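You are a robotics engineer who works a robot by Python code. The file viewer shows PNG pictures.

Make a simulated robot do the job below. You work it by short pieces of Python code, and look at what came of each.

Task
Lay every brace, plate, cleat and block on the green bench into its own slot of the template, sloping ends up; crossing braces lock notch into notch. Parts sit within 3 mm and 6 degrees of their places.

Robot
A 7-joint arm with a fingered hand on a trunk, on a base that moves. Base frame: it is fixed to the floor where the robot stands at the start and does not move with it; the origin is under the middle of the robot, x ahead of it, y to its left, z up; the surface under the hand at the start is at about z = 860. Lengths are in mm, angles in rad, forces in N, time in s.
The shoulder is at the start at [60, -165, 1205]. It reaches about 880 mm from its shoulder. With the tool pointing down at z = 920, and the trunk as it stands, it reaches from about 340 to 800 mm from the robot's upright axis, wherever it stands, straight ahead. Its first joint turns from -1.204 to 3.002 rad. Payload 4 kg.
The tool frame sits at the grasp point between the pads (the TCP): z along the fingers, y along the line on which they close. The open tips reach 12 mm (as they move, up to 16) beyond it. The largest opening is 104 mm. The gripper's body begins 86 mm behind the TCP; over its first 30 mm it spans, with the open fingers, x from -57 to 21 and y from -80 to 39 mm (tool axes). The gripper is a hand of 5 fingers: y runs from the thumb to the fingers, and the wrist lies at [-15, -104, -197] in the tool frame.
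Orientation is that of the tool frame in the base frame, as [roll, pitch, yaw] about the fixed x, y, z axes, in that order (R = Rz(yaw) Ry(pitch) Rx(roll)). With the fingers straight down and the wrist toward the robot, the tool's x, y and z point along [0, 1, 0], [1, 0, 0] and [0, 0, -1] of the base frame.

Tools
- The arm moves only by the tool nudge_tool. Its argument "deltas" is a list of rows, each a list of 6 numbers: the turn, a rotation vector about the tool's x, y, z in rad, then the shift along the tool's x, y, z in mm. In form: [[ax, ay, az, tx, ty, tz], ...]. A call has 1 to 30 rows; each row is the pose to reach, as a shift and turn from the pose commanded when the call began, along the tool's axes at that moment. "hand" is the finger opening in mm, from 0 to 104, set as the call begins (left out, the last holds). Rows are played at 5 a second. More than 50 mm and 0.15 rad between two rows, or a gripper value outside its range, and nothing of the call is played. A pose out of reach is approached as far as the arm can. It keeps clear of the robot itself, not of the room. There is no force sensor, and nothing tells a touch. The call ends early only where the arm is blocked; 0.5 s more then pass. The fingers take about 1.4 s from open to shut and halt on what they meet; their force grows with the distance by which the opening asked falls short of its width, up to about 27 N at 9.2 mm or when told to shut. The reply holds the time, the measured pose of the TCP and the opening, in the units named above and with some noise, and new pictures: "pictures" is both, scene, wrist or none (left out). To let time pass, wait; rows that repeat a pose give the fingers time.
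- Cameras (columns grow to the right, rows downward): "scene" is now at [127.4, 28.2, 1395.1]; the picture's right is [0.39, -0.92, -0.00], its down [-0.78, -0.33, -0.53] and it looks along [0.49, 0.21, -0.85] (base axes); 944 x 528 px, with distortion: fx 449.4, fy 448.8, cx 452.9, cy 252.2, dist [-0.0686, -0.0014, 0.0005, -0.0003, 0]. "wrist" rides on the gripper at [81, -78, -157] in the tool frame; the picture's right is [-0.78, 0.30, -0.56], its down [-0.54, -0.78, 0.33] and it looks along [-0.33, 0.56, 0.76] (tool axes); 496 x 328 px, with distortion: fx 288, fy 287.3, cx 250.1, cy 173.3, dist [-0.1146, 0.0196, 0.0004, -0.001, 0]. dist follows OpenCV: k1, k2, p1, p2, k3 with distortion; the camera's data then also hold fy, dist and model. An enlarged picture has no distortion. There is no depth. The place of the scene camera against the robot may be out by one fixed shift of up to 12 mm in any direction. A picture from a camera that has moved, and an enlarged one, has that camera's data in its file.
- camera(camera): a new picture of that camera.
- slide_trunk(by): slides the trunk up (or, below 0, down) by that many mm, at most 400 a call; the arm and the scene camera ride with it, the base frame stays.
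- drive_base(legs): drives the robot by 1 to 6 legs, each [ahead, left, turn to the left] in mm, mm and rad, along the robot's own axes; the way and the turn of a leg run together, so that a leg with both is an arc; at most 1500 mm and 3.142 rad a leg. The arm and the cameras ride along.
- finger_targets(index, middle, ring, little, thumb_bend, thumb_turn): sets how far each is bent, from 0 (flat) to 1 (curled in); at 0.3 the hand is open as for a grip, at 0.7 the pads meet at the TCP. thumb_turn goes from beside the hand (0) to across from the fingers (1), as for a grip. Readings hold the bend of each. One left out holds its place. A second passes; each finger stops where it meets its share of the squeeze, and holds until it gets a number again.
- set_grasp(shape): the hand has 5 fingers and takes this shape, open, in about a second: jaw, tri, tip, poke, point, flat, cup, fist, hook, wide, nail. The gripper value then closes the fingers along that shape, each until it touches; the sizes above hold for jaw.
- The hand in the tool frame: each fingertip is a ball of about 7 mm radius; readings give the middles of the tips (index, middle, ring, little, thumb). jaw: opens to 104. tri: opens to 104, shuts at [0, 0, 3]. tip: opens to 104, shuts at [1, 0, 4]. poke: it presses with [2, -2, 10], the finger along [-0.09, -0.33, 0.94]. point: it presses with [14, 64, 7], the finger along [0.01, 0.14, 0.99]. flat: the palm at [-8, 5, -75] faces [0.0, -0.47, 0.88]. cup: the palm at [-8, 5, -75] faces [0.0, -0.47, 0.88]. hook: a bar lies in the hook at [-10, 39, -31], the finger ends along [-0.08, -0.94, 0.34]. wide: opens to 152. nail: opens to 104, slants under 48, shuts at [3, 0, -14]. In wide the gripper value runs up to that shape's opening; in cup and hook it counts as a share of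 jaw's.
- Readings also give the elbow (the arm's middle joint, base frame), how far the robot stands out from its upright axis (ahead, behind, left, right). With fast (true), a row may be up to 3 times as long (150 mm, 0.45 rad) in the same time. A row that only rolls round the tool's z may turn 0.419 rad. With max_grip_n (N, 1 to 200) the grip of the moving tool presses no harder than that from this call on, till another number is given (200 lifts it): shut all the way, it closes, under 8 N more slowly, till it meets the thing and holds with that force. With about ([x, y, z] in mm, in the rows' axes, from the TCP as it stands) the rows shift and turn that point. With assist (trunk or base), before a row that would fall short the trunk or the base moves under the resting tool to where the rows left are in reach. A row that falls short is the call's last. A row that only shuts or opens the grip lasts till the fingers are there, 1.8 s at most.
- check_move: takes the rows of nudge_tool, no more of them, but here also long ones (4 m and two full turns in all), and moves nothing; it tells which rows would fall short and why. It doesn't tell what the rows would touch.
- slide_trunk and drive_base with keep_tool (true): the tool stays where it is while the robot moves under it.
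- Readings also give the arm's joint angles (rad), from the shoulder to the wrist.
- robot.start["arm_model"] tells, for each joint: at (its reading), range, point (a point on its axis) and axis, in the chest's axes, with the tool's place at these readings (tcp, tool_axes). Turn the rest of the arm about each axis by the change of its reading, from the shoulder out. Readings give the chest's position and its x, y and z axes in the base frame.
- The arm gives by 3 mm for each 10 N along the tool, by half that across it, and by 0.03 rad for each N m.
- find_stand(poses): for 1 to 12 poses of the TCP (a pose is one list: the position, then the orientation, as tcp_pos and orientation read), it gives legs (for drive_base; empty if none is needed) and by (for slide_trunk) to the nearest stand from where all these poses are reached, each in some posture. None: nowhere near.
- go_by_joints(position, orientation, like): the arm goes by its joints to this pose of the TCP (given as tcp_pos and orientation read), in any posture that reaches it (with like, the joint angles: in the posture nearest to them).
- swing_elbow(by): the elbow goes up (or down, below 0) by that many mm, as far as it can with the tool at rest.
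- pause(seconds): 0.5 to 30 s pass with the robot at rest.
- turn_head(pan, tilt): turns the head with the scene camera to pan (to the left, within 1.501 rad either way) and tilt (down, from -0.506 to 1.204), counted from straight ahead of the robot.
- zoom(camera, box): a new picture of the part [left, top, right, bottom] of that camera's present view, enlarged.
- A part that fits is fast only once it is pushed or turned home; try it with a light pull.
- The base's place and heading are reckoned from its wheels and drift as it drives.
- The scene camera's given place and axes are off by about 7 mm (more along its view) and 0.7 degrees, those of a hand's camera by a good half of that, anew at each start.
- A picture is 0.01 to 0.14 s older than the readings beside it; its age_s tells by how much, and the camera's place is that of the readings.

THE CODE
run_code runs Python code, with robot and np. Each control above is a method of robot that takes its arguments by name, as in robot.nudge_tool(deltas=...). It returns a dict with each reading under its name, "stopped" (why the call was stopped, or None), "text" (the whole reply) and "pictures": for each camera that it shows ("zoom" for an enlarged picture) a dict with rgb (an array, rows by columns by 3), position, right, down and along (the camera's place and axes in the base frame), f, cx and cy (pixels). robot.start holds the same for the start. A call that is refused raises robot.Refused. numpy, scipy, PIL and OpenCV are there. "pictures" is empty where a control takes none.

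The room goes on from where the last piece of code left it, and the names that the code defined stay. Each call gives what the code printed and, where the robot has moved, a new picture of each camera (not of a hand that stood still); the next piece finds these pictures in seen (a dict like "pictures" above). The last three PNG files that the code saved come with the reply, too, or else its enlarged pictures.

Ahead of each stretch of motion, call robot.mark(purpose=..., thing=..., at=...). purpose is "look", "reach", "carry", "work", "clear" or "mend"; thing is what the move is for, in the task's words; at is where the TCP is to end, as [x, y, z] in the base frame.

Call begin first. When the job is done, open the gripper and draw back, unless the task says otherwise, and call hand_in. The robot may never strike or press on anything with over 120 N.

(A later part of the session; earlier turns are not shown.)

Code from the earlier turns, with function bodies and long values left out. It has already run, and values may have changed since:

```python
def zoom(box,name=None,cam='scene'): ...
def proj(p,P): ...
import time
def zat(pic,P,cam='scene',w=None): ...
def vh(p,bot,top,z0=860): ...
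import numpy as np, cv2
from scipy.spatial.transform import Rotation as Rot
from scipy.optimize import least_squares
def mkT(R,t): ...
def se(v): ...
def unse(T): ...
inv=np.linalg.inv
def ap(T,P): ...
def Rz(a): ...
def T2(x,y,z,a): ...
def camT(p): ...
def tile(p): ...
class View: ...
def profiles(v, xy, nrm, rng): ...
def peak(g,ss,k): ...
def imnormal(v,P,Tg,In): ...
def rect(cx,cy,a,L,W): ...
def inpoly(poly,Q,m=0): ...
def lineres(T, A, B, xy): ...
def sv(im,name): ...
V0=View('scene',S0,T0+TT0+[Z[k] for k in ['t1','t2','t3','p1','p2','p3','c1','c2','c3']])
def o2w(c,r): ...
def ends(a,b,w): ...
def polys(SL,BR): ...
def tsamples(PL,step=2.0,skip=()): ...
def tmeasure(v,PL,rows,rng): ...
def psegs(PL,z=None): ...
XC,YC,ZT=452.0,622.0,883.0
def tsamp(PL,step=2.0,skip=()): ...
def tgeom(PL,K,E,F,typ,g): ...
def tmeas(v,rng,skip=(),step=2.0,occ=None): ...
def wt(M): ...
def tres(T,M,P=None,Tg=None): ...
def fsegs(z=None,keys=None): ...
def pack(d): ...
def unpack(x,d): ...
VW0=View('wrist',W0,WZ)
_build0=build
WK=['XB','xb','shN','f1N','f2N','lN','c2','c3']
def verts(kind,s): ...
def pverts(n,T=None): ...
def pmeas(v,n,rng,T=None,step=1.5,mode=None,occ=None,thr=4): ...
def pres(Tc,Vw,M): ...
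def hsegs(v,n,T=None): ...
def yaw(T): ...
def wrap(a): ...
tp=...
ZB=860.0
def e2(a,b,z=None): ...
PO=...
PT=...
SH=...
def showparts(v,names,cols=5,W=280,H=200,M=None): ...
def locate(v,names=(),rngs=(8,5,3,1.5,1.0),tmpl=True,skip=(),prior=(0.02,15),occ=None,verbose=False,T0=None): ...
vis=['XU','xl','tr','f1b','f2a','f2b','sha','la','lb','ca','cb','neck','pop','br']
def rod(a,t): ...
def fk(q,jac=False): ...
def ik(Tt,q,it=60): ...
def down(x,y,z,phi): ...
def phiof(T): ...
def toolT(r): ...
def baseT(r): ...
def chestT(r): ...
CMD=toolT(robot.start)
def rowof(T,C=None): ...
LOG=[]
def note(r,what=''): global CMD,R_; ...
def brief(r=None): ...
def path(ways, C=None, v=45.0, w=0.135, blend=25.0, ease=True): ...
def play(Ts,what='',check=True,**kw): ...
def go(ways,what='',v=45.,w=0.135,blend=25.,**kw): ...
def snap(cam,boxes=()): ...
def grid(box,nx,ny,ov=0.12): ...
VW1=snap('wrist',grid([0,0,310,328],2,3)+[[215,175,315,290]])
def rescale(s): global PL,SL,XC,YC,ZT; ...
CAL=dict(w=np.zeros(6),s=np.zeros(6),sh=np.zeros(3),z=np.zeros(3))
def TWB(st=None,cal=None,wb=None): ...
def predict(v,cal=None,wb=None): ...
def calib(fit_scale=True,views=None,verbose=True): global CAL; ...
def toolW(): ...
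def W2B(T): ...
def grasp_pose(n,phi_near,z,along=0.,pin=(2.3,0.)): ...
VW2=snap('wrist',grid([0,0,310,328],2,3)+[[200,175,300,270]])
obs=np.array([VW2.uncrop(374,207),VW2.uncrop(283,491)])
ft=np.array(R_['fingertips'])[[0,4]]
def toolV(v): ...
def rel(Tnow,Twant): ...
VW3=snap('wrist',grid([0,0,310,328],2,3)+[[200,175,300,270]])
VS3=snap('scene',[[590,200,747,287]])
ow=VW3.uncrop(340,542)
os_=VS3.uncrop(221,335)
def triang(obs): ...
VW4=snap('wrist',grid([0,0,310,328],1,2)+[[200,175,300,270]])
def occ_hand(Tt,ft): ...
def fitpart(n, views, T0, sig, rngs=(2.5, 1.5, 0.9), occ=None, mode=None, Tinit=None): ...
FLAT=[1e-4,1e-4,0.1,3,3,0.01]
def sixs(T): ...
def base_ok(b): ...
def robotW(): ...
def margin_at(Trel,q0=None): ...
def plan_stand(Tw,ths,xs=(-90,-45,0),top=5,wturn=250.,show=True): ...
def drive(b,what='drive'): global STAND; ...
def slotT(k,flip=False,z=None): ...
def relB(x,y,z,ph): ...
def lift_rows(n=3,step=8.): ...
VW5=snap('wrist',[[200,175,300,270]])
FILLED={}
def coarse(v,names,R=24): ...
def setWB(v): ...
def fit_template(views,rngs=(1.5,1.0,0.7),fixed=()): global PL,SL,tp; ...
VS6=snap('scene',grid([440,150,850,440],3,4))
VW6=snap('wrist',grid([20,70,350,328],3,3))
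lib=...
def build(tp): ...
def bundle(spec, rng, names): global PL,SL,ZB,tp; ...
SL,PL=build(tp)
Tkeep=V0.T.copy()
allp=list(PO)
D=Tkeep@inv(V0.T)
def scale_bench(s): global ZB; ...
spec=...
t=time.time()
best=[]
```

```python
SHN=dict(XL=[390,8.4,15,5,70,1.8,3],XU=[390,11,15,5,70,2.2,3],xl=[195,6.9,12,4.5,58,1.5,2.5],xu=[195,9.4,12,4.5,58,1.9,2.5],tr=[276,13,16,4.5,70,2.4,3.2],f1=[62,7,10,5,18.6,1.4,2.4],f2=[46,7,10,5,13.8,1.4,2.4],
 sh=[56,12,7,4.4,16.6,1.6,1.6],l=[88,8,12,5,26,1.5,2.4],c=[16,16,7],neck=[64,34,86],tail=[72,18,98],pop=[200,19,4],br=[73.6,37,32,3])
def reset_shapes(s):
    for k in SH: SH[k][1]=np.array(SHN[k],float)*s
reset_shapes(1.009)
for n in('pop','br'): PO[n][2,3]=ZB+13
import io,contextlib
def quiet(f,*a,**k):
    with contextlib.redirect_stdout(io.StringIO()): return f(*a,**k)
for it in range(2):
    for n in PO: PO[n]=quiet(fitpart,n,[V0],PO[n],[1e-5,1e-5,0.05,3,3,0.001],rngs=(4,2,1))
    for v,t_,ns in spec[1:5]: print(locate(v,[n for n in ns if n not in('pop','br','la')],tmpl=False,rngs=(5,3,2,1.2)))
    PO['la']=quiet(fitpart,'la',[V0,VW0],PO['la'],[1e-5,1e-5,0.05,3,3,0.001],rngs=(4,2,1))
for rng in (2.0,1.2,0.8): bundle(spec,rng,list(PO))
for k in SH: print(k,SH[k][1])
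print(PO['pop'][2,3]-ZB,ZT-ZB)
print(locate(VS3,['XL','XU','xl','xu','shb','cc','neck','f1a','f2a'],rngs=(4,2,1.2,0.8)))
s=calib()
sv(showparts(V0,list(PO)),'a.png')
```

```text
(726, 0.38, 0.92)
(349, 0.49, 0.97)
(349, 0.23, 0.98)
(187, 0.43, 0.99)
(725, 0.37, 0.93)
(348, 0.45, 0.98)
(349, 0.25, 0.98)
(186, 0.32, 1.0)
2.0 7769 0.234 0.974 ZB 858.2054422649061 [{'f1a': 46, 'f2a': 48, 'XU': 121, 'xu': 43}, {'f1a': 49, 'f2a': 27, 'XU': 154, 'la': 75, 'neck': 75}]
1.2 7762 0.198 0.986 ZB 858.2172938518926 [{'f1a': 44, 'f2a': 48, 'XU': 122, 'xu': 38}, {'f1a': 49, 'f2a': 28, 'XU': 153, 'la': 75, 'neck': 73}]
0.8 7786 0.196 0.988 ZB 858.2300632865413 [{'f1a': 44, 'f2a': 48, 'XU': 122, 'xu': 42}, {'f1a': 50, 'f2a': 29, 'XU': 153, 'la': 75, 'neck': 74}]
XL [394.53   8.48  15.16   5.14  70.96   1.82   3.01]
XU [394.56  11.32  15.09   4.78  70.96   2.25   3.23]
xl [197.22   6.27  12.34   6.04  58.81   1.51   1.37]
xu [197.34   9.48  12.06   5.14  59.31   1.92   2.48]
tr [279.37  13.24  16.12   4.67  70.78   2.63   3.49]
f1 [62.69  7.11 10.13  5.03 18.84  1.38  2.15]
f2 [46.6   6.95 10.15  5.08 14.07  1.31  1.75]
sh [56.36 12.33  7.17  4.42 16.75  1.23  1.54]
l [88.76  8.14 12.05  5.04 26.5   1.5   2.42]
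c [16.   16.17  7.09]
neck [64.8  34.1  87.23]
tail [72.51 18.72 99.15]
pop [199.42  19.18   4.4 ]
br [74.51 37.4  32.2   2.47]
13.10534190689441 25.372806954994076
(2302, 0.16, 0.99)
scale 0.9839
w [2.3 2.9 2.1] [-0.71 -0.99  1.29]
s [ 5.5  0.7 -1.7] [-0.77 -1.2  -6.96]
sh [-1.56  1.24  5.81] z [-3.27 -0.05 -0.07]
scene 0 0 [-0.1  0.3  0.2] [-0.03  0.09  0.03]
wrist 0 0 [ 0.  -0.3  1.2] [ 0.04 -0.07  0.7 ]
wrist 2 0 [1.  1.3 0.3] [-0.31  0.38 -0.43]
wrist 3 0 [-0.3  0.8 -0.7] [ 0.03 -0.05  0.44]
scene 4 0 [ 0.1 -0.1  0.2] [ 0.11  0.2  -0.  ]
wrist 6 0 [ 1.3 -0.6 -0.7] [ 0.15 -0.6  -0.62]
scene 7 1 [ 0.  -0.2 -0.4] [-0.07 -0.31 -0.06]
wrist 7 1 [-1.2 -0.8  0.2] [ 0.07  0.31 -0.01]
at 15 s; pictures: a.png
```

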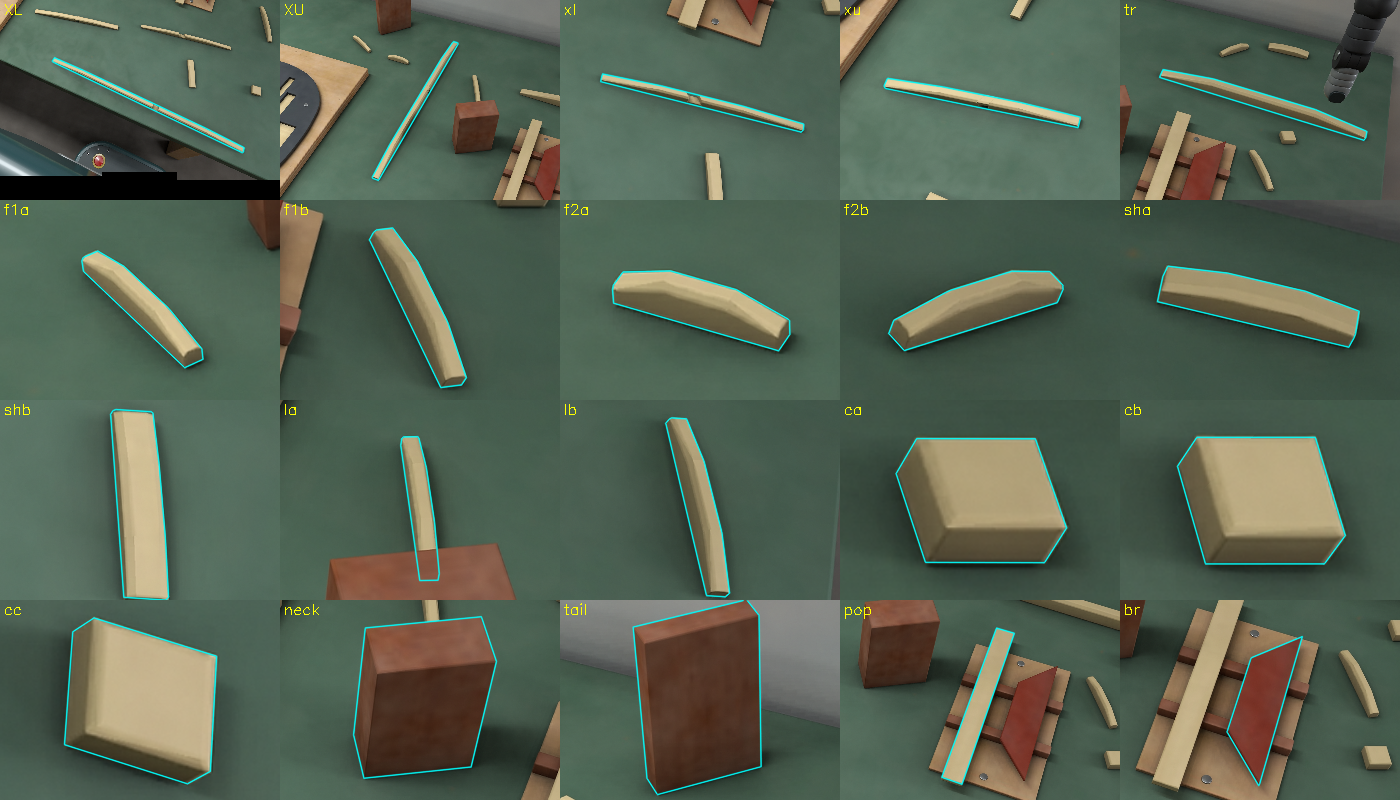

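```python
VIEWS=[V0,VW0,VW1,VW2,VS3,VW5,VS6,VW6,VW3,VW4]
for v in (VW3,VW4):
    v.T=predict(v);print(locate(v,['tr','f1b','ca']+(['cb'] if v is VW3 else []),tmpl=False,rngs=(4,3,2,1.2,0.8),prior=(0.003,4)))
rescale(0.987);s=calib(fit_scale=False)
print(ZB,ZT,tp['g'])
TCg=se(np.mean([unse(inv(toolT(v.r))@v.G) for v in VIEWS if v.cam=='wrist'],0))
for v in VIEWS:
    if v.cam=='wrist': d=unse(inv(TCg)@inv(toolT(v.r))@v.G);print(v.k,(d[:3]*1000).round(1),d[3:])
TC=TCg@se(CAL['w'])
X,e=triang([(VW3,ow),(VS3,os_)]);print('thumb',X,e,'in tool',ap(inv(toolV(VW3)),X))
Q=ap(inv(TC),ft);off=((obs-Q[:,:2]/Q[:,2:])*Q[:,2:]);print(off);off=off.mean(0);TC=TC@T2(-off[0],-off[1],0,0)
print('thumb in tool',ap(inv(toolV(VW3)),X))
Tn=toolV(VW4);Tp_=fitpart('cb',[VW4],PO['cb'],FLAT,occ=occ_hand(Tn,R_['fingertips']));HELD0=inv(Tn)@Tp_;print(HELD0)
VS6.add(zat(VS6.full,(toolT(R_))[:3,3]+[0,0,-5]));VW6.add(zoom([210,185,293,240],cam='wrist'))
Tn=toolV(VW6);oc=occ_hand(Tn,R_['fingertips'])
Tp_=fitpart('cb',[VW6,VS6],Tn@HELD0,[0.03,0.2,0.05,1,1,1],occ=oc);HELD=inv(Tn)@Tp_;print(sixs(inv(HELD0)@HELD))
def showfit(n,views,T,half,M=None,name='a.png',extra=(),W=700,H=600):
    ims=[v.crop(ap(T,[0,0,3]),half,W,H,segs=[(hsegs(v,n,T),(0,255,255))]+list(extra),pts=[(m['xy'],(255,0,0))] if m is not None and len(m['xy']) else []) for v,m in zip(views,M or [None]*len(views))]
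    sv((255*(np.hstack(ims)/255.)**0.75).astype(np.uint8),name)
showfit('cb',[VW6,VS6],Tp_,22,fitpart.M)
```

```text
(0, None, None)
(0, None, None)
scale 1.0
w [ 7.   0.6 -3.5] [ 0.96 -0.11  2.21]
s [ 5.7 -3.  -8.4] [ 0.44 -0.55 -8.55]
sh [-1.98 -1.85  5.91] z [-2.69  0.36  0.32]
scene 0 0 [-0.1  0.3  0.1] [-0.13  0.06 -0.07]
wrist 0 0 [ 0.5 -0.5  1.1] [ 0.38  0.24 -0.35]
wrist 2 0 [1.1 1.3 0.2] [-1.99  0.25 -1.1 ]
wrist 3 0 [-0.4  1.  -0.8] [-2.6   0.07  0.19]
scene 4 0 [ 0.1 -0.1  0.1] [ 0.01  0.17 -0.11]
wrist 6 0 [ 1.3 -0.6 -0.8] [-0.42 -0.83 -1.09]
scene 7 1 [-0.  -0.1 -0.3] [ 0.13 -0.22  0.15]
wrist 7 1 [-1.2 -0.8  0.3] [-0.13  0.22 -0.16]
wrist 4 0 [-0.1  0.2 -0.1] [ 7.2  -0.07  2.23]
wrist 5 0 [-0.1  0.2 -0.1] [ 7.21 -0.07  2.2 ]
858.2300632865413 883.2730237511205 [5.05 0.58 0.53]
0 [ 1.3  2.5 -1.6] [-0.68 -0.12  0.87]
2 [-0.7 -0.3 -1. ] [0.46 0.14 0.16]
3 [ 0.5 -1.6  1.3] [ 0.5   0.16 -1.  ]
6 [-0.3  0.6  2.9] [0.38 0.18 0.95]
7 [ 0.8  1.8 -0.9] [-0.56 -0.85 -0.26]
4 [-1.7 -1.6  0.7] [ 0.63  0.06 -1.03]
5 [ 0.2 -1.4 -1.4] [-0.73  0.43  0.31]
thumb [553.97 -92.33 873.15] [np.float64(2.3643195928331173), np.float64(2.502701264536091)] in tool [  5.49 -21.06 -22.18]
[[ 0.56 -0.97]
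 [-1.13  0.54]]
thumb in tool [  5.15 -21.14 -22.27]
fit cb [0] med -1.00 in -1.00 sd [  0.1   0.1 100. ] [3.   3.   0.01]
[[ 1.   -0.01 -0.   10.16]
 [-0.01 -1.   -0.    4.8 ]
 [-0.    0.   -1.   -9.44]
 [ 0.    0.    0.    1.  ]]
fit cb [3, 0] med 6.47 in 0.33 sd [ 29.9 165.9  49.1] [0.72 1.   0.93]
rot(deg) [-0.03 -3.26 -0.15] pos [-0.37  0.    0.16]
at 15 s; pictures: a.png
```

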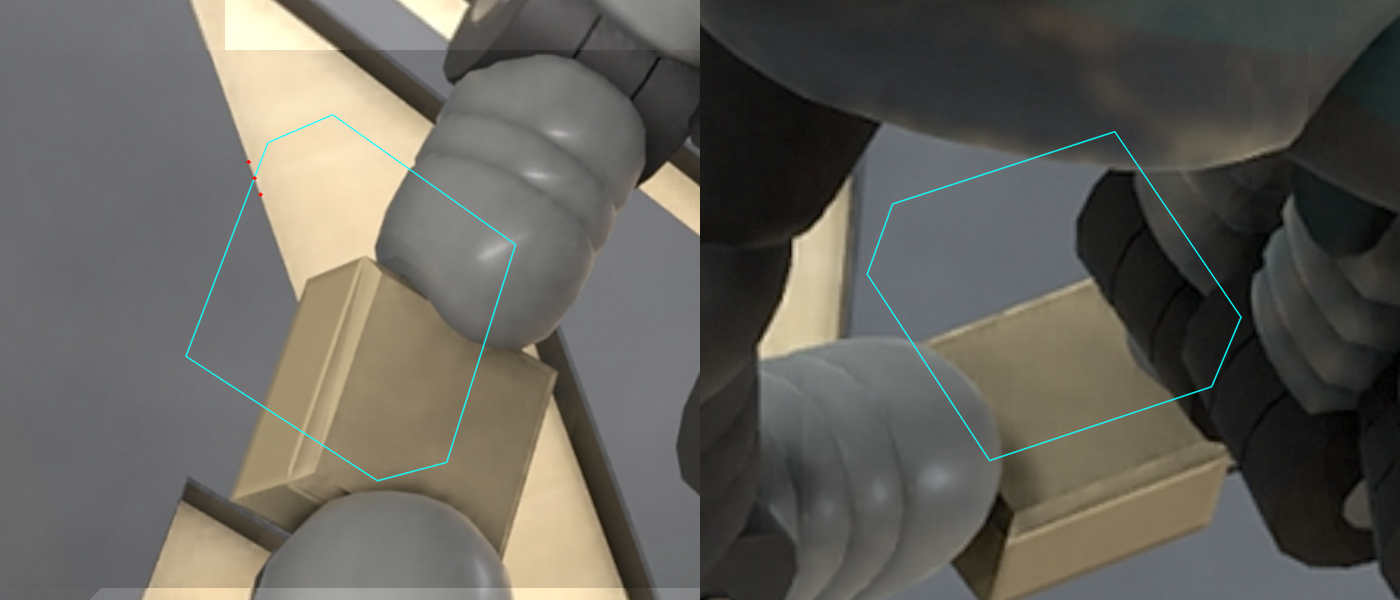

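```python
VIEWS=[V0,VW0,VW1,VW2,VS3,VW5,VS6,VW6];quiet(calib,fit_scale=False)
for v in (VW3,VW4):
    v.T=predict(v);print(locate(v,['tr','f1b','ca']+(['cb'] if v is VW3 else []),tmpl=False,rngs=(4,3,2,1.2,0.8),prior=(0.003,4)))
VIEWS+=[VW3,VW4];s=calib(fit_scale=False)
TC=TCg@se(CAL['w'])
X,e=triang([(VW3,ow),(VS3,os_)]);print('thumb',X,e,'in tool',ap(inv(toolV(VW3)),X))
Q=ap(inv(TC),ft);off=((obs-Q[:,:2]/Q[:,2:])*Q[:,2:]);print(off);off=off.mean(0);TC=TC@T2(-off[0],-off[1],0,0)
print('thumb in tool',ap(inv(toolV(VW3)),X))
Tn=toolV(VW4);Tp_=fitpart('cb',[VW4],PO['cb'],FLAT,occ=occ_hand(Tn,R_['fingertips']));HELD0=inv(Tn)@Tp_;print(HELD0)
Tn=toolV(VW6);oc=occ_hand(Tn,R_['fingertips'])
Tp_=fitpart('cb',[VW6,VS6],Tn@HELD0,[0.03,0.2,0.05,1,1,1],occ=oc);HELD=inv(Tn)@Tp_;print(sixs(inv(HELD0)@HELD))
showfit('cb',[VW6,VS6],Tp_,22,fitpart.M)
```

```text
(127, 0.14, 1.0)
(110, 0.24, 1.0)
scale 1.0
w [2.8 2.4 2. ] [-0.93 -1.11  1.09]
s [ 5.5  0.4 -2. ] [-0.93 -1.03 -7.8 ]
sh [-1.97  1.36  6.13] z [-2.45 -0.15 -0.07]
scene 0 0 [-0.1  0.3  0.2] [-0.01  0.01  0.06]
wrist 0 0 [ 0.4 -0.5  1.3] [0.   0.04 0.2 ]
wrist 2 0 [1.1 0.9 0.3] [-0.42  0.37 -0.5 ]
wrist 3 0 [-0.4  0.4 -0.6] [-0.18 -0.13  0.8 ]
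scene 4 0 [ 0.1 -0.1  0.2] [0.12 0.12 0.02]
wrist 6 0 [ 1.3 -1.  -0.7] [ 0.21 -1.01 -0.59]
scene 7 1 [ 0.  -0.2 -0.4] [-0.1  -0.14 -0.11]
wrist 7 1 [-1.2 -1.2  0.3] [ 0.1   0.14 -0.05]
wrist 4 0 [ 0.3  0.4 -2.2] [-0.08  0.02  0.41]
wrist 5 0 [-0.1  1.5  1.5] [ 0.34  0.31 -0.15]
thumb [560.21 -95.56 866.89] [np.float64(0.35216675047917456), np.float64(0.3727756264056302)] in tool [  3.29 -20.73 -13.62]
[[-0.99 -1.05]
 [-2.96  0.59]]
thumb in tool [  1.63 -20.33 -14.64]
fit cb [49] med 0.59 in 0.80 sd [ 0.1  0.1 11.5] [0.06 0.12 0.01]
[[ 1.   -0.03  0.    2.28]
 [-0.03 -1.    0.   -0.57]
 [ 0.   -0.   -1.   -7.54]
 [ 0.    0.    0.    1.  ]]
fit cb [30, 32] med 0.40 in 0.79 sd [16.3 29.9  9.8] [0.12 0.15 0.08]
rot(deg) [-1.63 -0.05 -0.11] pos [ 0.03 -0.45 -0.63]
at 15 s; pictures: a.png
```

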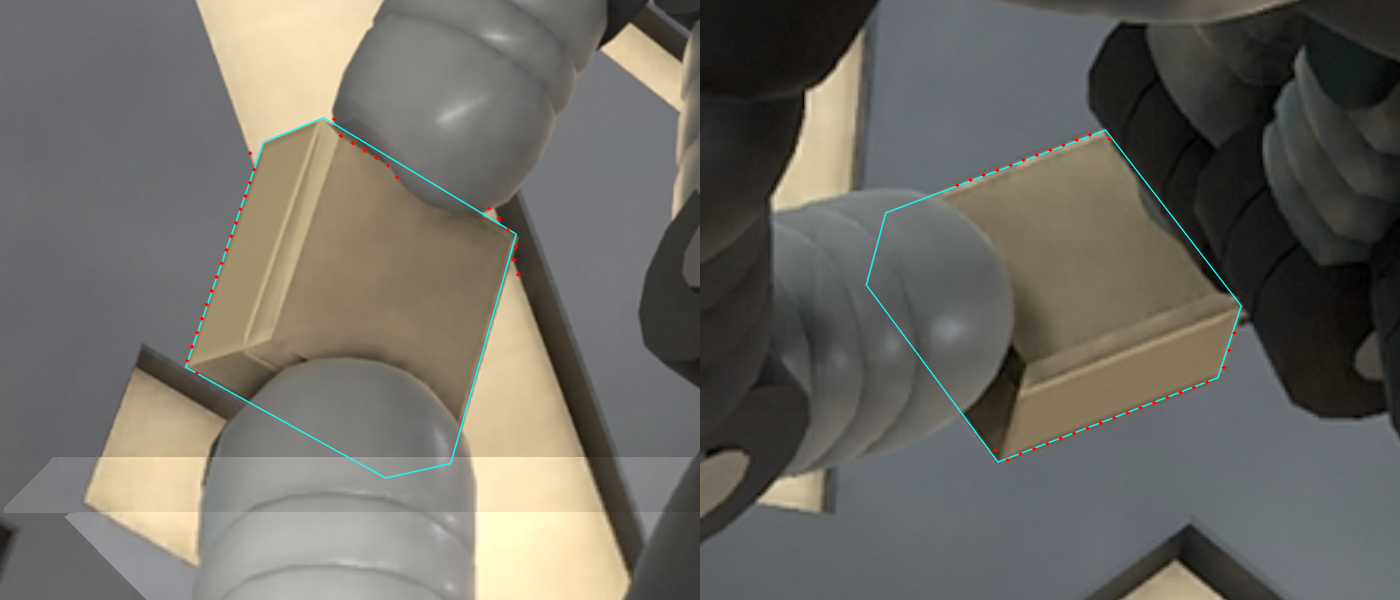

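```python
lib=r'''
def flatten(H,keep):
    # H: part in tool. drop the tilt parts that are not trusted; keep in ('yaw','pitch','full')
    if keep=='full': return H
    ex=H[:3,0].copy()
    if keep=='yaw': ex[2]=0
    ex/=np.linalg.norm(ex);ez=np.array([0,0,-1.]);ez=ez-ex*(ez@ex);ez/=np.linalg.norm(ez)
    return mkT(np.stack([ex,np.cross(ez,ex),ez],1),H[:3,3])
def slot_near(k,Tpart):
    S=slotT(k,z=ZT);per=np.pi/2 if k[0]=='c' else np.pi
    return S@T2(0,0,0,np.round(wrap(yaw(Tpart)-yaw(S))/per)*per)
def slot_err(S,Tp):
    d=unse(inv(S)@Tp);return 'part in slot: along %.2f across %.2f above %.2f | yaw %.2f pitch %.2f roll %.2f deg'%(d[3],d[4],d[5],*np.degrees(d[[2,1,0]]))
WBOX=[[0,0,190,125],[150,0,340,125],[0,100,190,225],[0,203,190,328],[150,203,340,328],[150,105,340,230],[200,180,300,246]]
def wview(boxes=WBOX,names=(),tmpl=True,rngs=(3,2,1.2,0.8),keep=True):
    v=snap('wrist',boxes);v.T=predict(v);Tp=v.T.copy();oc=occ_hand(toolV(v),R_['fingertips'])
    q=locate(v,names,tmpl=tmpl,rngs=rngs,skip=FILLED,prior=(0.004,4),occ=oc);d=unse(inv(Tp@inv(TC))@toolV(v))
    print('wrist',q,'vs predicted',(d[:3]*1000).round(1),d[3:])
    if keep: VIEWS.append(v)
    return v
def sview(boxes,names=(),tmpl=True,rngs=(3,2,1.2,0.8),first=False,keep=True,at=()):
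    v=snap('scene',boxes);v.T=predict(v)
    if first: coarse(v,names)
    for P in at:
        u=proj(v.full,ap(v.G@inv(v.T),P))[0];l=int(np.clip(u[0]-78,0,944-157));t=int(np.clip(u[1]-44,0,528-88));v.add(zoom([l,t,l+157,t+88]))
    Tp=v.T.copy();q=locate(v,names,tmpl=tmpl,rngs=rngs,skip=FILLED,prior=(0.004,5));print('scene',q,'shift at work',ap(v.T,[0,0,620])-ap(Tp,[0,0,620]))
    if first: setWB(v)
    if keep: VIEWS.append(v)
    return v
'''
open('lib11.py','w').write(lib);exec(lib)
S=slot_near('c2',Tp_);print(slot_err(S,Tp_))
Tw=S@T2(0,0,4,0)@inv(flatten(HELD,'yaw'))
r=go([rel(Tn,Tw@T2(0,0,-25,0)),rel(Tn,Tw)],'hover c2')
VW=wview();Tn=toolV(VW)
VS=sview(grid([440,170,850,440],2,2),at=[S[:3,3]])
oc=occ_hand(Tn,R_['fingertips'])
Tp_=fitpart('cb',[VW,VS],Tn@HELD,[0.03,0.1,0.05,1,1,1],occ=oc);print(sixs(inv(Tn@HELD)@Tp_));print(slot_err(S,Tp_))
showfit('cb',[VW,VS],Tp_,25,fitpart.M,extra=[(fsegs(keys=['c2']),(0,255,0))])
```

```text
part in slot: along 18.46 across 3.65 above 94.44 | yaw 1.63 pitch 0.30 roll -1.64 deg
err rot [0.8 1.3 2.7] pos [ 1.17  0.2  -0.29]
t 16.5 tcp [452.9 763.6 883.7] phi -46.68 tilt [0.1  0.14] open 10.7 margin 0.32 base [-44.0, 744.1, -0.005] chest z 1208.7
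wrist (615, 0.41, 0.92) vs predicted [-0.6 -1.8  1.5] [ 0.21  0.33 -0.69]
scene (1092, 0.19, 1.0) shift at work [-0.03  0.11  0.27]
fit cb [35, 18] med 0.30 in 0.81 sd [18.4 39.  11.8] [0.14 0.13 0.12]
rot(deg) [-0.19  2.84  0.11] pos [-0.3   0.2  -0.19]
part in slot: along 0.62 across 1.05 above 4.18 | yaw -0.11 pitch 2.80 roll -1.80 deg
at 17 s; pictures: scene, wrist, a.png
```

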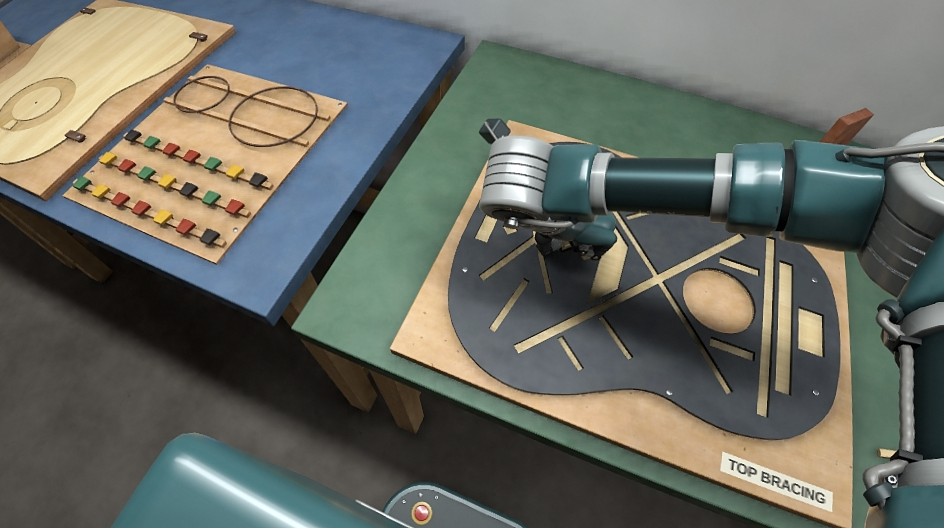

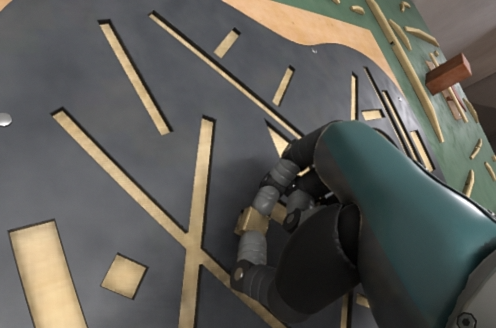

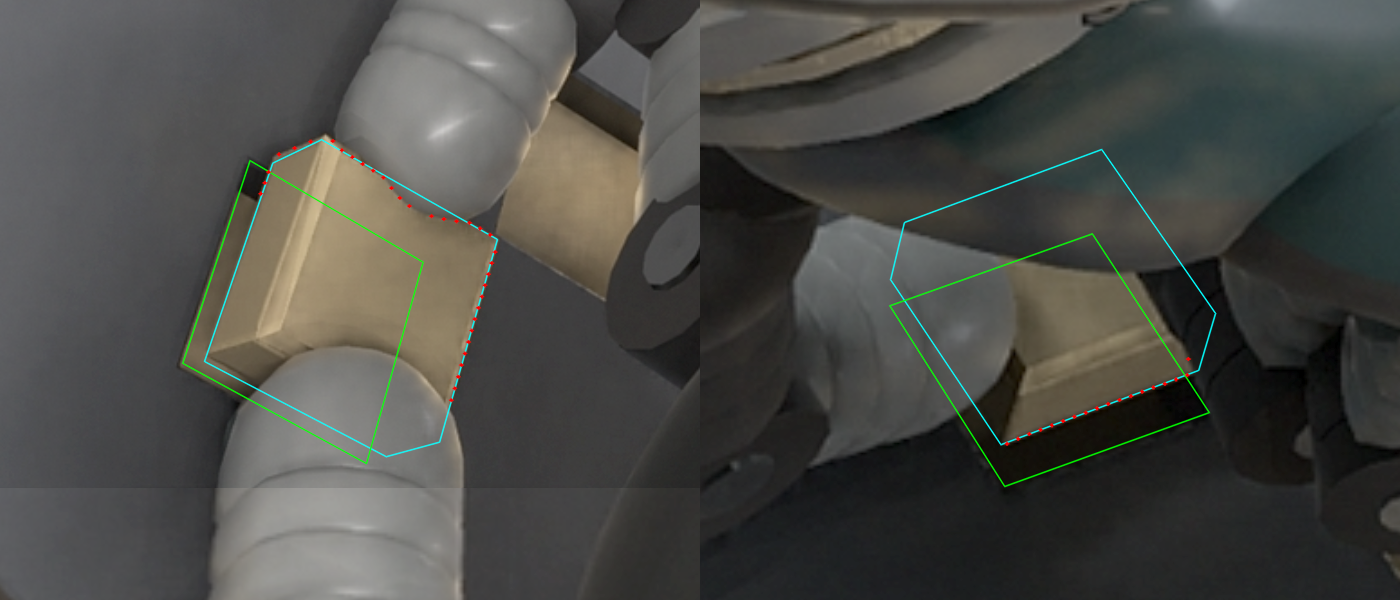

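```python
lib=r'''
def occ_hand(Tt,ft):
    ft=np.array(ft);caps=[(ft[4],ft[4]+[0,-25,-6],9.5),(ft[0],ft[0]+[0,20,-8],8.2)]
    def f(v,xy):
        m=np.zeros(len(xy),bool)
        for i,(a,b,r) in enumerate(caps):
            for t in np.linspace(0,1,6):
                c,d=v.n(ap(Tt,a+(b-a)*t));m|=np.linalg.norm(xy-c,axis=1)*d<r
        return m
    return f
'''
open('lib12.py','w').write(lib);exec(lib)
Tn6=toolV(VW6);H1=inv(Tn6)@fitpart('cb',[VW6,VS6],Tn6@HELD0,[0.03,0.05,0.05,1,1,1],occ=occ_hand(Tn6,R_['fingertips']));print(sixs(inv(HELD0)@H1))
Tp_=fitpart('cb',[VW,VS],Tn@H1,[0.02,0.02,0.02,.4,.4,.4],occ=occ_hand(Tn,R_['fingertips']));print(sixs(inv(Tn@H1)@Tp_));print(slot_err(S,Tp_))
HELD=inv(Tn)@Tp_
Tw=S@T2(0,0,-0.3,0)@inv(flatten(HELD,'yaw'))
r=play([rel(Tn,Tw@T2(0,0,-2.5,0)),rel(Tn,Tw)],'set c2')
VW=wview();Tn=toolV(VW);print(slot_err(S,Tn@HELD))
Tp_=fitpart('cb',[VW],Tn@HELD,[0.02,0.02,0.02,.4,.4,.2],occ=occ_hand(Tn,R_['fingertips']));print(slot_err(S,Tp_),R_['fingertips'])
showfit('cb',[VW],Tp_,25,fitpart.M,extra=[(fsegs(keys=['c2']),(0,255,0))])
```

```text
fit cb [20, 32] med 0.25 in 0.92 sd [16.3 28.4 10.3] [0.12 0.18 0.08]
rot(deg) [-1.63 -0.61 -0.22] pos [ 0.07 -0.53 -0.62]
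fit cb [21, 17] med 0.17 in 1.00 sd [15.2 19.2 10.5] [0.08 0.19 0.1 ]
rot(deg) [-0.1   0.    0.08] pos [-0.14 -0.05 -0.11]
part in slot: along 0.82 across 0.73 above 4.29 | yaw -0.22 pitch -0.60 roll -1.72 deg
err rot [ 2.1  0.7 -4.4] pos [-0.84 -0.93 -0.59]
t 17.2 tcp [451.6 762.6 879.7] phi -46.23 tilt [0.02 0.23] open 10.8 margin 0.33 base [-44.0, 744.1, -0.005] chest z 1208.8
wrist (600, 0.39, 0.91) vs predicted [0.9 0.9 0.5] [-0.13 -0.26  0.  ]
part in slot: along -0.39 across -0.76 above -0.14 | yaw 0.26 pitch -0.60 roll -1.66 deg
fit cb [27] med 0.42 in 0.74 sd [18.2 19.2 14. ] [0.13 0.2  0.19]
part in slot: along -0.42 across -0.77 above -0.10 | yaw -0.17 pitch -0.48 roll -1.86 deg [[2.9, 11.8, -13.8], [-8.6, -1.7, -56.5], [-24.9, -5.4, -63.6], [-36.7, -6.0, -69.6], [3.1, -14.7, -14.6]]
at 17 s; pictures: scene, wrist, a.png
```

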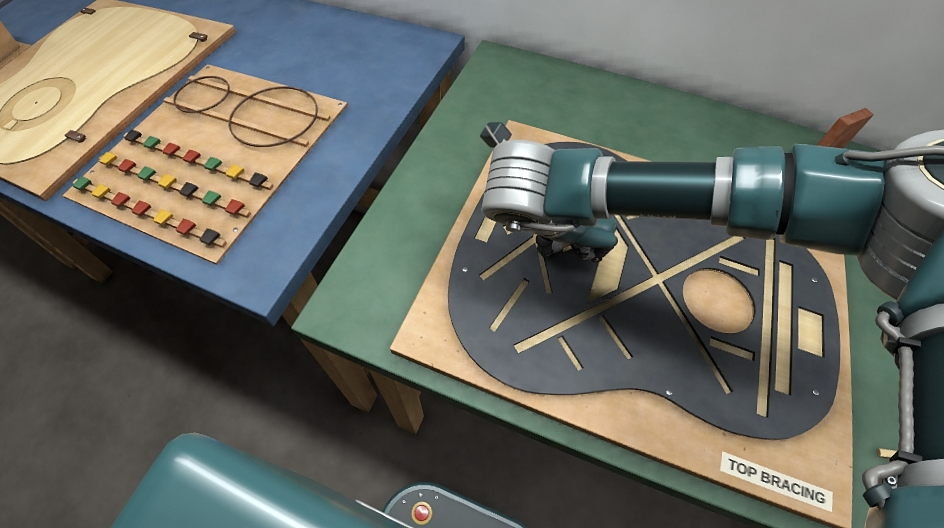

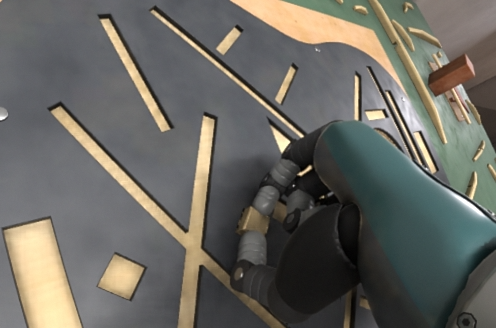

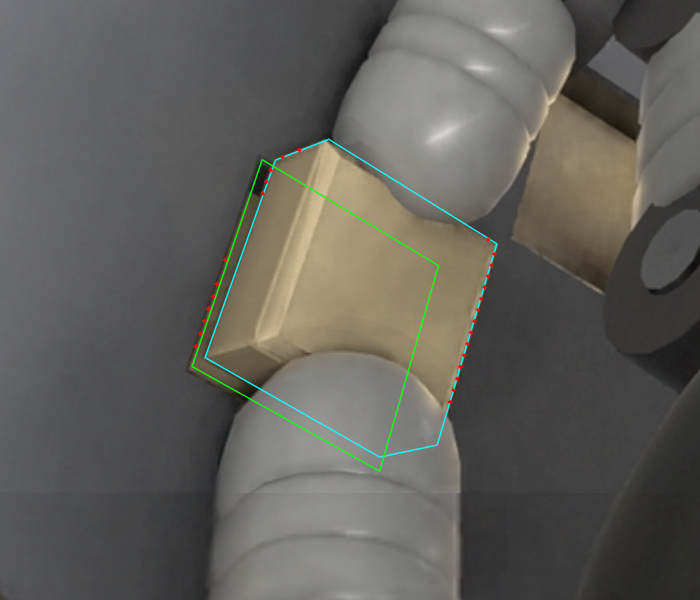

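```python
def history(last=99):
    C=toolT(LOG[0][1]);out=[]
    for i in range(1,len(LOG)):
        w,r=LOG[i];p=LOG[i-1][1]
        if 'want' in r: C=C@inv(toolT(p))@r['want']
        elif w.startswith('drive'): C=baseT(r)@inv(baseT(p))@C
        M=toolT(r);e=np.r_[Rot.from_matrix(M[:3,:3]@C[:3,:3].T).as_rotvec()*1000,M[:3,3]-C[:3,3]]
        out.append((i,w,e,r))
    for i,w,e,r in out[-last:]: print(i,w.ljust(10),e[:3].round(1),e[3:],r['joint angles'],r['chest position'],r['chest axes'][2][:2])
history()
for v in VIEWS[-3:]+[VW6]:
    if v.cam=='wrist': print(v.k,(inv(TWB())@toolV(v))[:3,3],toolT(v.r)[:3,3],(v.G@inv(TCg))[:3,3])
```

```text
1 nail       [0. 0. 0.] [0.3 0.1 0. ] [1.552, 0.642, -1.091, 2.004, -2.035, 1.813, -1.965] [3.4, -2.8, 1205.5] [0.0026, -0.0022]
2 way in     [-1.8 -1.8 -3.4] [-0.4  2.7  0.3] [1.574, 0.567, -1.571, 1.871, -2.152, 1.878, -1.141] [4.0, -2.4, 1207.5] [0.0029, -0.0019]
3 pre cb     [-3.4 -1.2  1.5] [-0.65  1.34 -0.17] [1.48, 0.426, -1.848, 1.59, -2.115, 1.73, -0.752] [4.3, -2.3, 1207.6] [0.003, -0.0019]
4 down cb    [-2.  -2.2  0.2] [-0.88  1.93 -0.26] [1.449, 0.419, -1.862, 1.564, -2.136, 1.705, -0.74] [4.3, -2.3, 1207.6] [0.0031, -0.0018]
5 shut       [-2.  -2.2  0.2] [-1.07  2.39  0.24] [1.447, 0.419, -1.864, 1.562, -2.136, 1.702, -0.74] [4.3, -2.3, 1207.6] [0.0031, -0.0018]
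6 lift cb    [-5.9  2.5  1.8] [-0.28  2.18 -0.67] [1.712, 0.187, -1.831, 1.766, -1.939, 1.775, -0.801] [3.3, -1.4, 1209.2] [0.0029, -0.0011]
7 drive      [-5.3  0.3  6.8] [-5.2   4.79 -1.27] [1.712, 0.188, -1.831, 1.766, -1.939, 1.775, -0.801] [-42.7, 742.1, 1207.6] [0.0029, -0.0016]
8 hover c2   [-3.8 -0.1  4.1] [-4.14  4.9  -0.9 ] [1.569, 0.19, -1.953, 1.763, -2.075, 1.689, -0.684] [-43.0, 743.3, 1208.7] [0.0029, -0.001]
9 set c2     [-1.8  0.8  8.5] [-5.38  4.98 -0.3 ] [1.564, 0.194, -1.962, 1.761, -2.086, 1.679, -0.689] [-43.2, 743.1, 1208.8] [0.0027, -0.0011]
8 [453.57 765.58 883.29] [452.9 763.6 883.7] [452.25 764.25 883.61]
9 [453.77 763.67 878.86] [451.6 762.6 879.7] [453.13 762.14 879.89]
7 [464.04 779.85 973.36] [462.3 778.4 973.9] [463.26 778.53 974.29]
at 17 s; pictures: none, as the robot has not moved
```

```python
Tw=S@T2(-0.1,-0.1,-0.5,0)@inv(flatten(HELD,'yaw'));D=inv(Tn)@Tw;D[:3,:3]=np.eye(3);print(D[:3,3])
Tprev=Tn
r=play([CMD@D],'centre')
VW=wview();Tn=toolV(VW);print(slot_err(S,Tn@HELD),sixs(inv(Tprev)@Tn),R_['fingertips'])
showfit('cb',[VW],Tn@HELD,25,extra=[(fsegs(keys=['c2']),(0,255,0))])
```

```text
[ 0.27 -0.67  0.36]
err rot [-2.  2.  2.] pos [-0.14  0.52 -0.26]
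t 17.6 tcp [451.6 762.8 879.6] phi -46.34 tilt [0.18 0.22] open 11.1 margin 0.33 base [-44.0, 744.1, -0.005] chest z 1208.7
wrist (612, 0.44, 0.92) vs predicted [1.2 0.5 0.4] [-0.08 -0.19 -0.08]
part in slot: along -0.26 across -0.63 above -0.22 | yaw 0.24 pitch -0.68 roll -1.70 deg rot(deg) [-0.03  0.08  0.03] pos [ 0.13 -0.12  0.09] [[2.9, 11.8, -13.8], [-8.6, -1.7, -56.5], [-24.9, -5.4, -63.6], [-36.7, -6.0, -69.6], [3.1, -14.7, -14.6]]
at 18 s; pictures: scene, wrist, a.png
```

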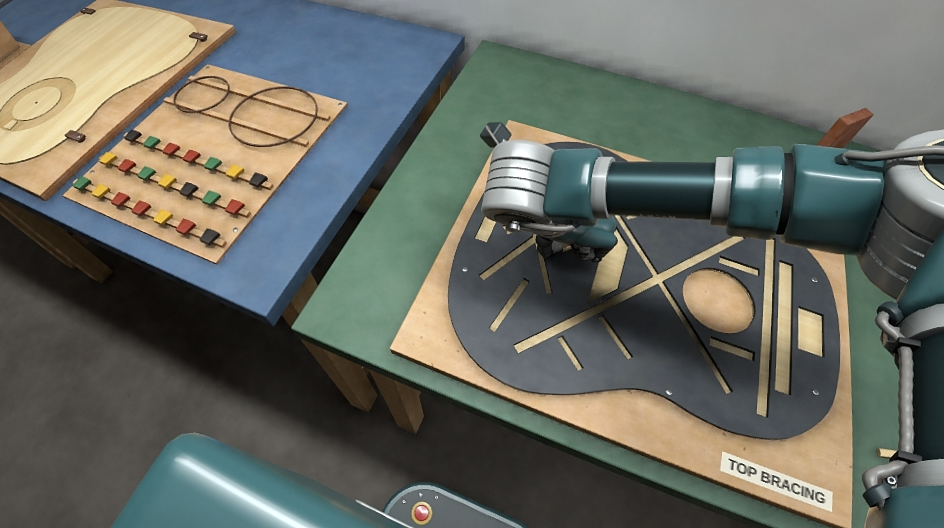

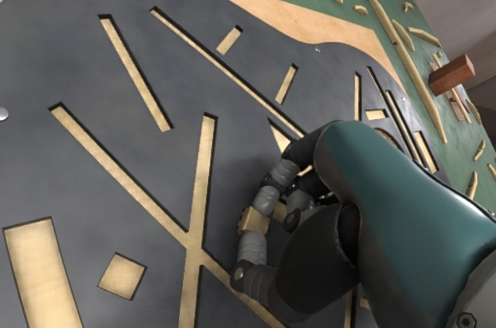

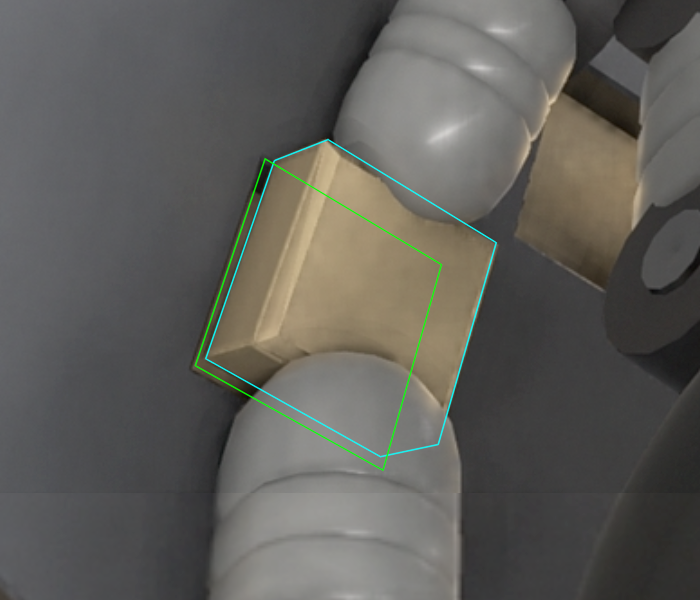

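```python
robot.mark(purpose='clear',thing='cleat',at=[float(a) for a in CMD[:3,3]+[0,0,95]])
r=play([CMD],'open',hand=24)
VW=wview();Tn=toolV(VW);print(R_['fingertips'])
Sf=S@T2(0,0,-tp['g'][0],0)
showfit('cb',[VW],Sf,25,extra=[(fsegs(keys=['c2']),(0,255,0))])
```

```text
err rot [ 0. -2. -2.] pos [-0.24  1.99  0.7 ]
t 19.1 tcp [452.8 761.2 878.9] phi -46.23 tilt [0.1  0.14] open 26.1 margin 0.33 base [-44.0, 744.1, -0.005] chest z 1208.7
wrist (601, 0.44, 0.92) vs predicted [ 0.5 -1.2  0.5] [ 0.48 -0.03 -0.59]
[[3.3, 19.0, -13.6], [-8.5, -3.0, -47.7], [-25.3, -6.6, -56.8], [-35.4, -7.2, -62.6], [2.5, -20.2, -14.8]]
at 19 s; pictures: scene, wrist, a.png
```

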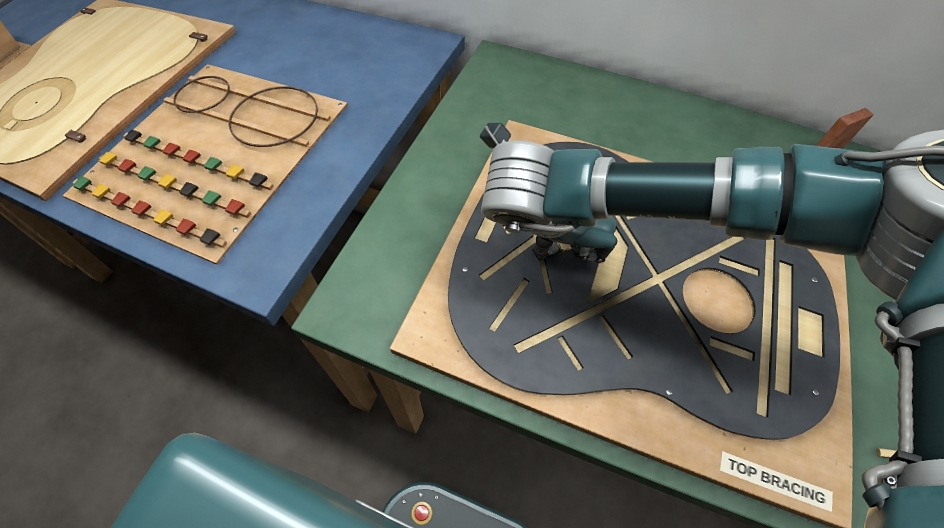

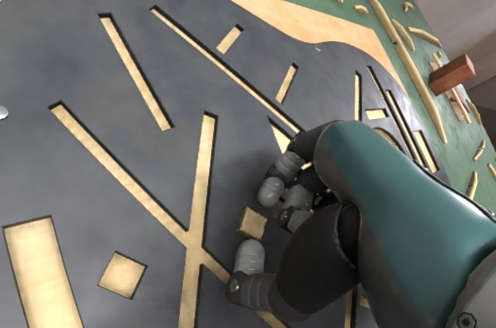

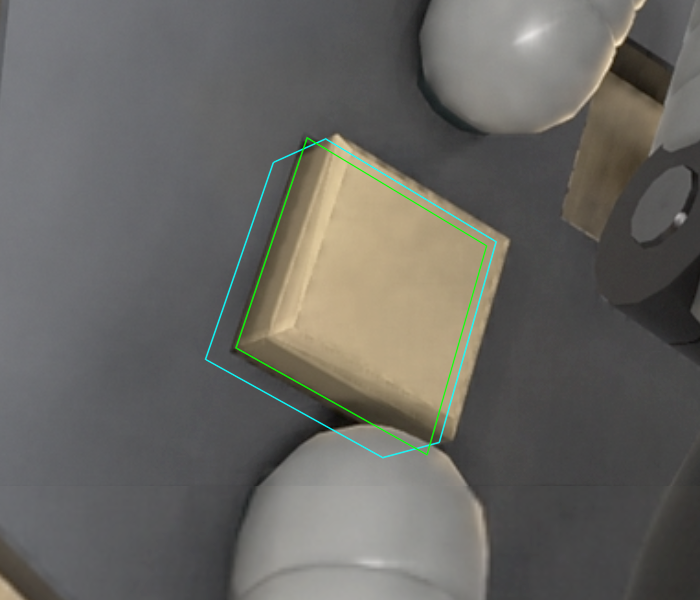

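```python
for n in PO: print(n,PO[n][:3,3],np.degrees(yaw(PO[n])).round(1))
FILLED['c2']='cb';PO['cb']=Sf
Tg_=grasp_pose('ca',-67,852)
o=plan_stand(Tg_,[0,15])
```

```text
XL [244.49  27.45 858.23] 88.0
XU [652.13 237.64 858.23] 179.9
xl [407.15 -15.07 858.23] -82.9
xu [353.77 223.57 858.23] -79.7
tr [750.87 -68.75 858.23] -92.2
f1a [766.01 421.49 858.23] -120.5
f1b [634.9  -90.79 858.23] -148.6
f2a [749.23 327.96 858.23] -90.6
f2b [844.92 -16.27 858.23] -44.2
sha [874.95 -89.47 858.23] -88.3
shb [335.57 -48.41 858.23] -160.8
la [722.31 148.55 858.23] -155.9
lb [ 509.3  -173.08  858.23] -161.3
ca [ 701.59 -113.2   858.23] 22.7
cb [ 569.09 -114.53  858.23] 22.9
cc [ 350.19 -173.12  858.23] 4.4
neck [592.14 114.64 858.23] -59.5
tail [845.46 380.69 858.23] -43.2
pop [579.01  20.69 871.17] 0.0
br [578.75 -23.91 871.17] -180.0
537 [-45.   205.91] 0 [ 744.46 -320.    -67.3 ] 0.43
538 [  0.   205.91] 0 [ 699.46 -320.    -67.3 ] 0.72
597 [-45.   145.91] 0 [ 744.46 -260.    -67.3 ] 0.48
598 [  0.   145.91] 0 [ 699.46 -260.    -67.3 ] 0.66
657 [-45.    85.91] 0 [ 744.46 -200.    -67.3 ] 0.44
at 19 s; pictures: none, as the robot has not moved
```

```python
def relpose(b,Tw,z=None):
    Tr=inv(T2(b[0],b[1],0,b[2]))@Tw
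    return relB(Tr[0,3],Tr[1,3],Tr[2,3]-CAL['z'][0] if z is None else z,np.degrees(phiof(Tr)))
bn=np.array([-10,190,0.])
r=go([CMD@T2(0,0,-60,0),relpose(bn,Tg_,965)],'away')
def pmeas_up(v,n,rng,T,**k):
    M=_pm(v,n,rng,T,**k);z=verts(*SH[PT[n]])[:,2];m=(z[M['i']]>2)&(z[M['j']]>2)&(M['P'][:,2]>ZT+0.2) if len(M['i']) else np.zeros(0,bool)
    return {a:(b[m] if isinstance(b,np.ndarray) else b) for a,b in M.items()}
_pm=pmeas
def fitplaced(n,views,Sf,sig=(0.03,0.03,0.02,0.3,0.3,2),rngs=(2,1.2,0.8),mode=None):
    global pmeas
    pmeas=pmeas_up
    try: T=fitpart(n,views,Sf,sig,rngs=rngs,mode=mode)
    finally: pmeas=_pm
    print(n,slot_err(Sf,T));return T
VS=sview(grid([440,170,850,440],2,2),at=[S[:3,3]])
T=fitplaced('cb',[VW,VS],Sf)
showfit('cb',[VW,VS],T,20,fitpart.M,extra=[(fsegs(keys=['c2']),(0,255,0))])
```

```text
err rot [-1.6 -1.  -3.9] pos [-0.89 -2.14 -0.2 ]
t 22.0 tcp [662.3 438.1 965.2] phi -67.37 tilt [-0.02 -0.11] open 24.1 margin 0.59 base [-44.0, 744.1, -0.005] chest z 1209.3
scene (1596, 0.21, 1.0) shift at work [0.04 0.13 0.18]
fit cb [32, 32] med 0.14 in 0.98 sd [16.7 20.2  9. ] [0.07 0.08 0.09]
cb part in slot: along -0.34 across -0.12 above 1.15 | yaw -0.10 pitch -0.09 roll 0.03 deg
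at 22 s; pictures: scene, wrist, a.png
```

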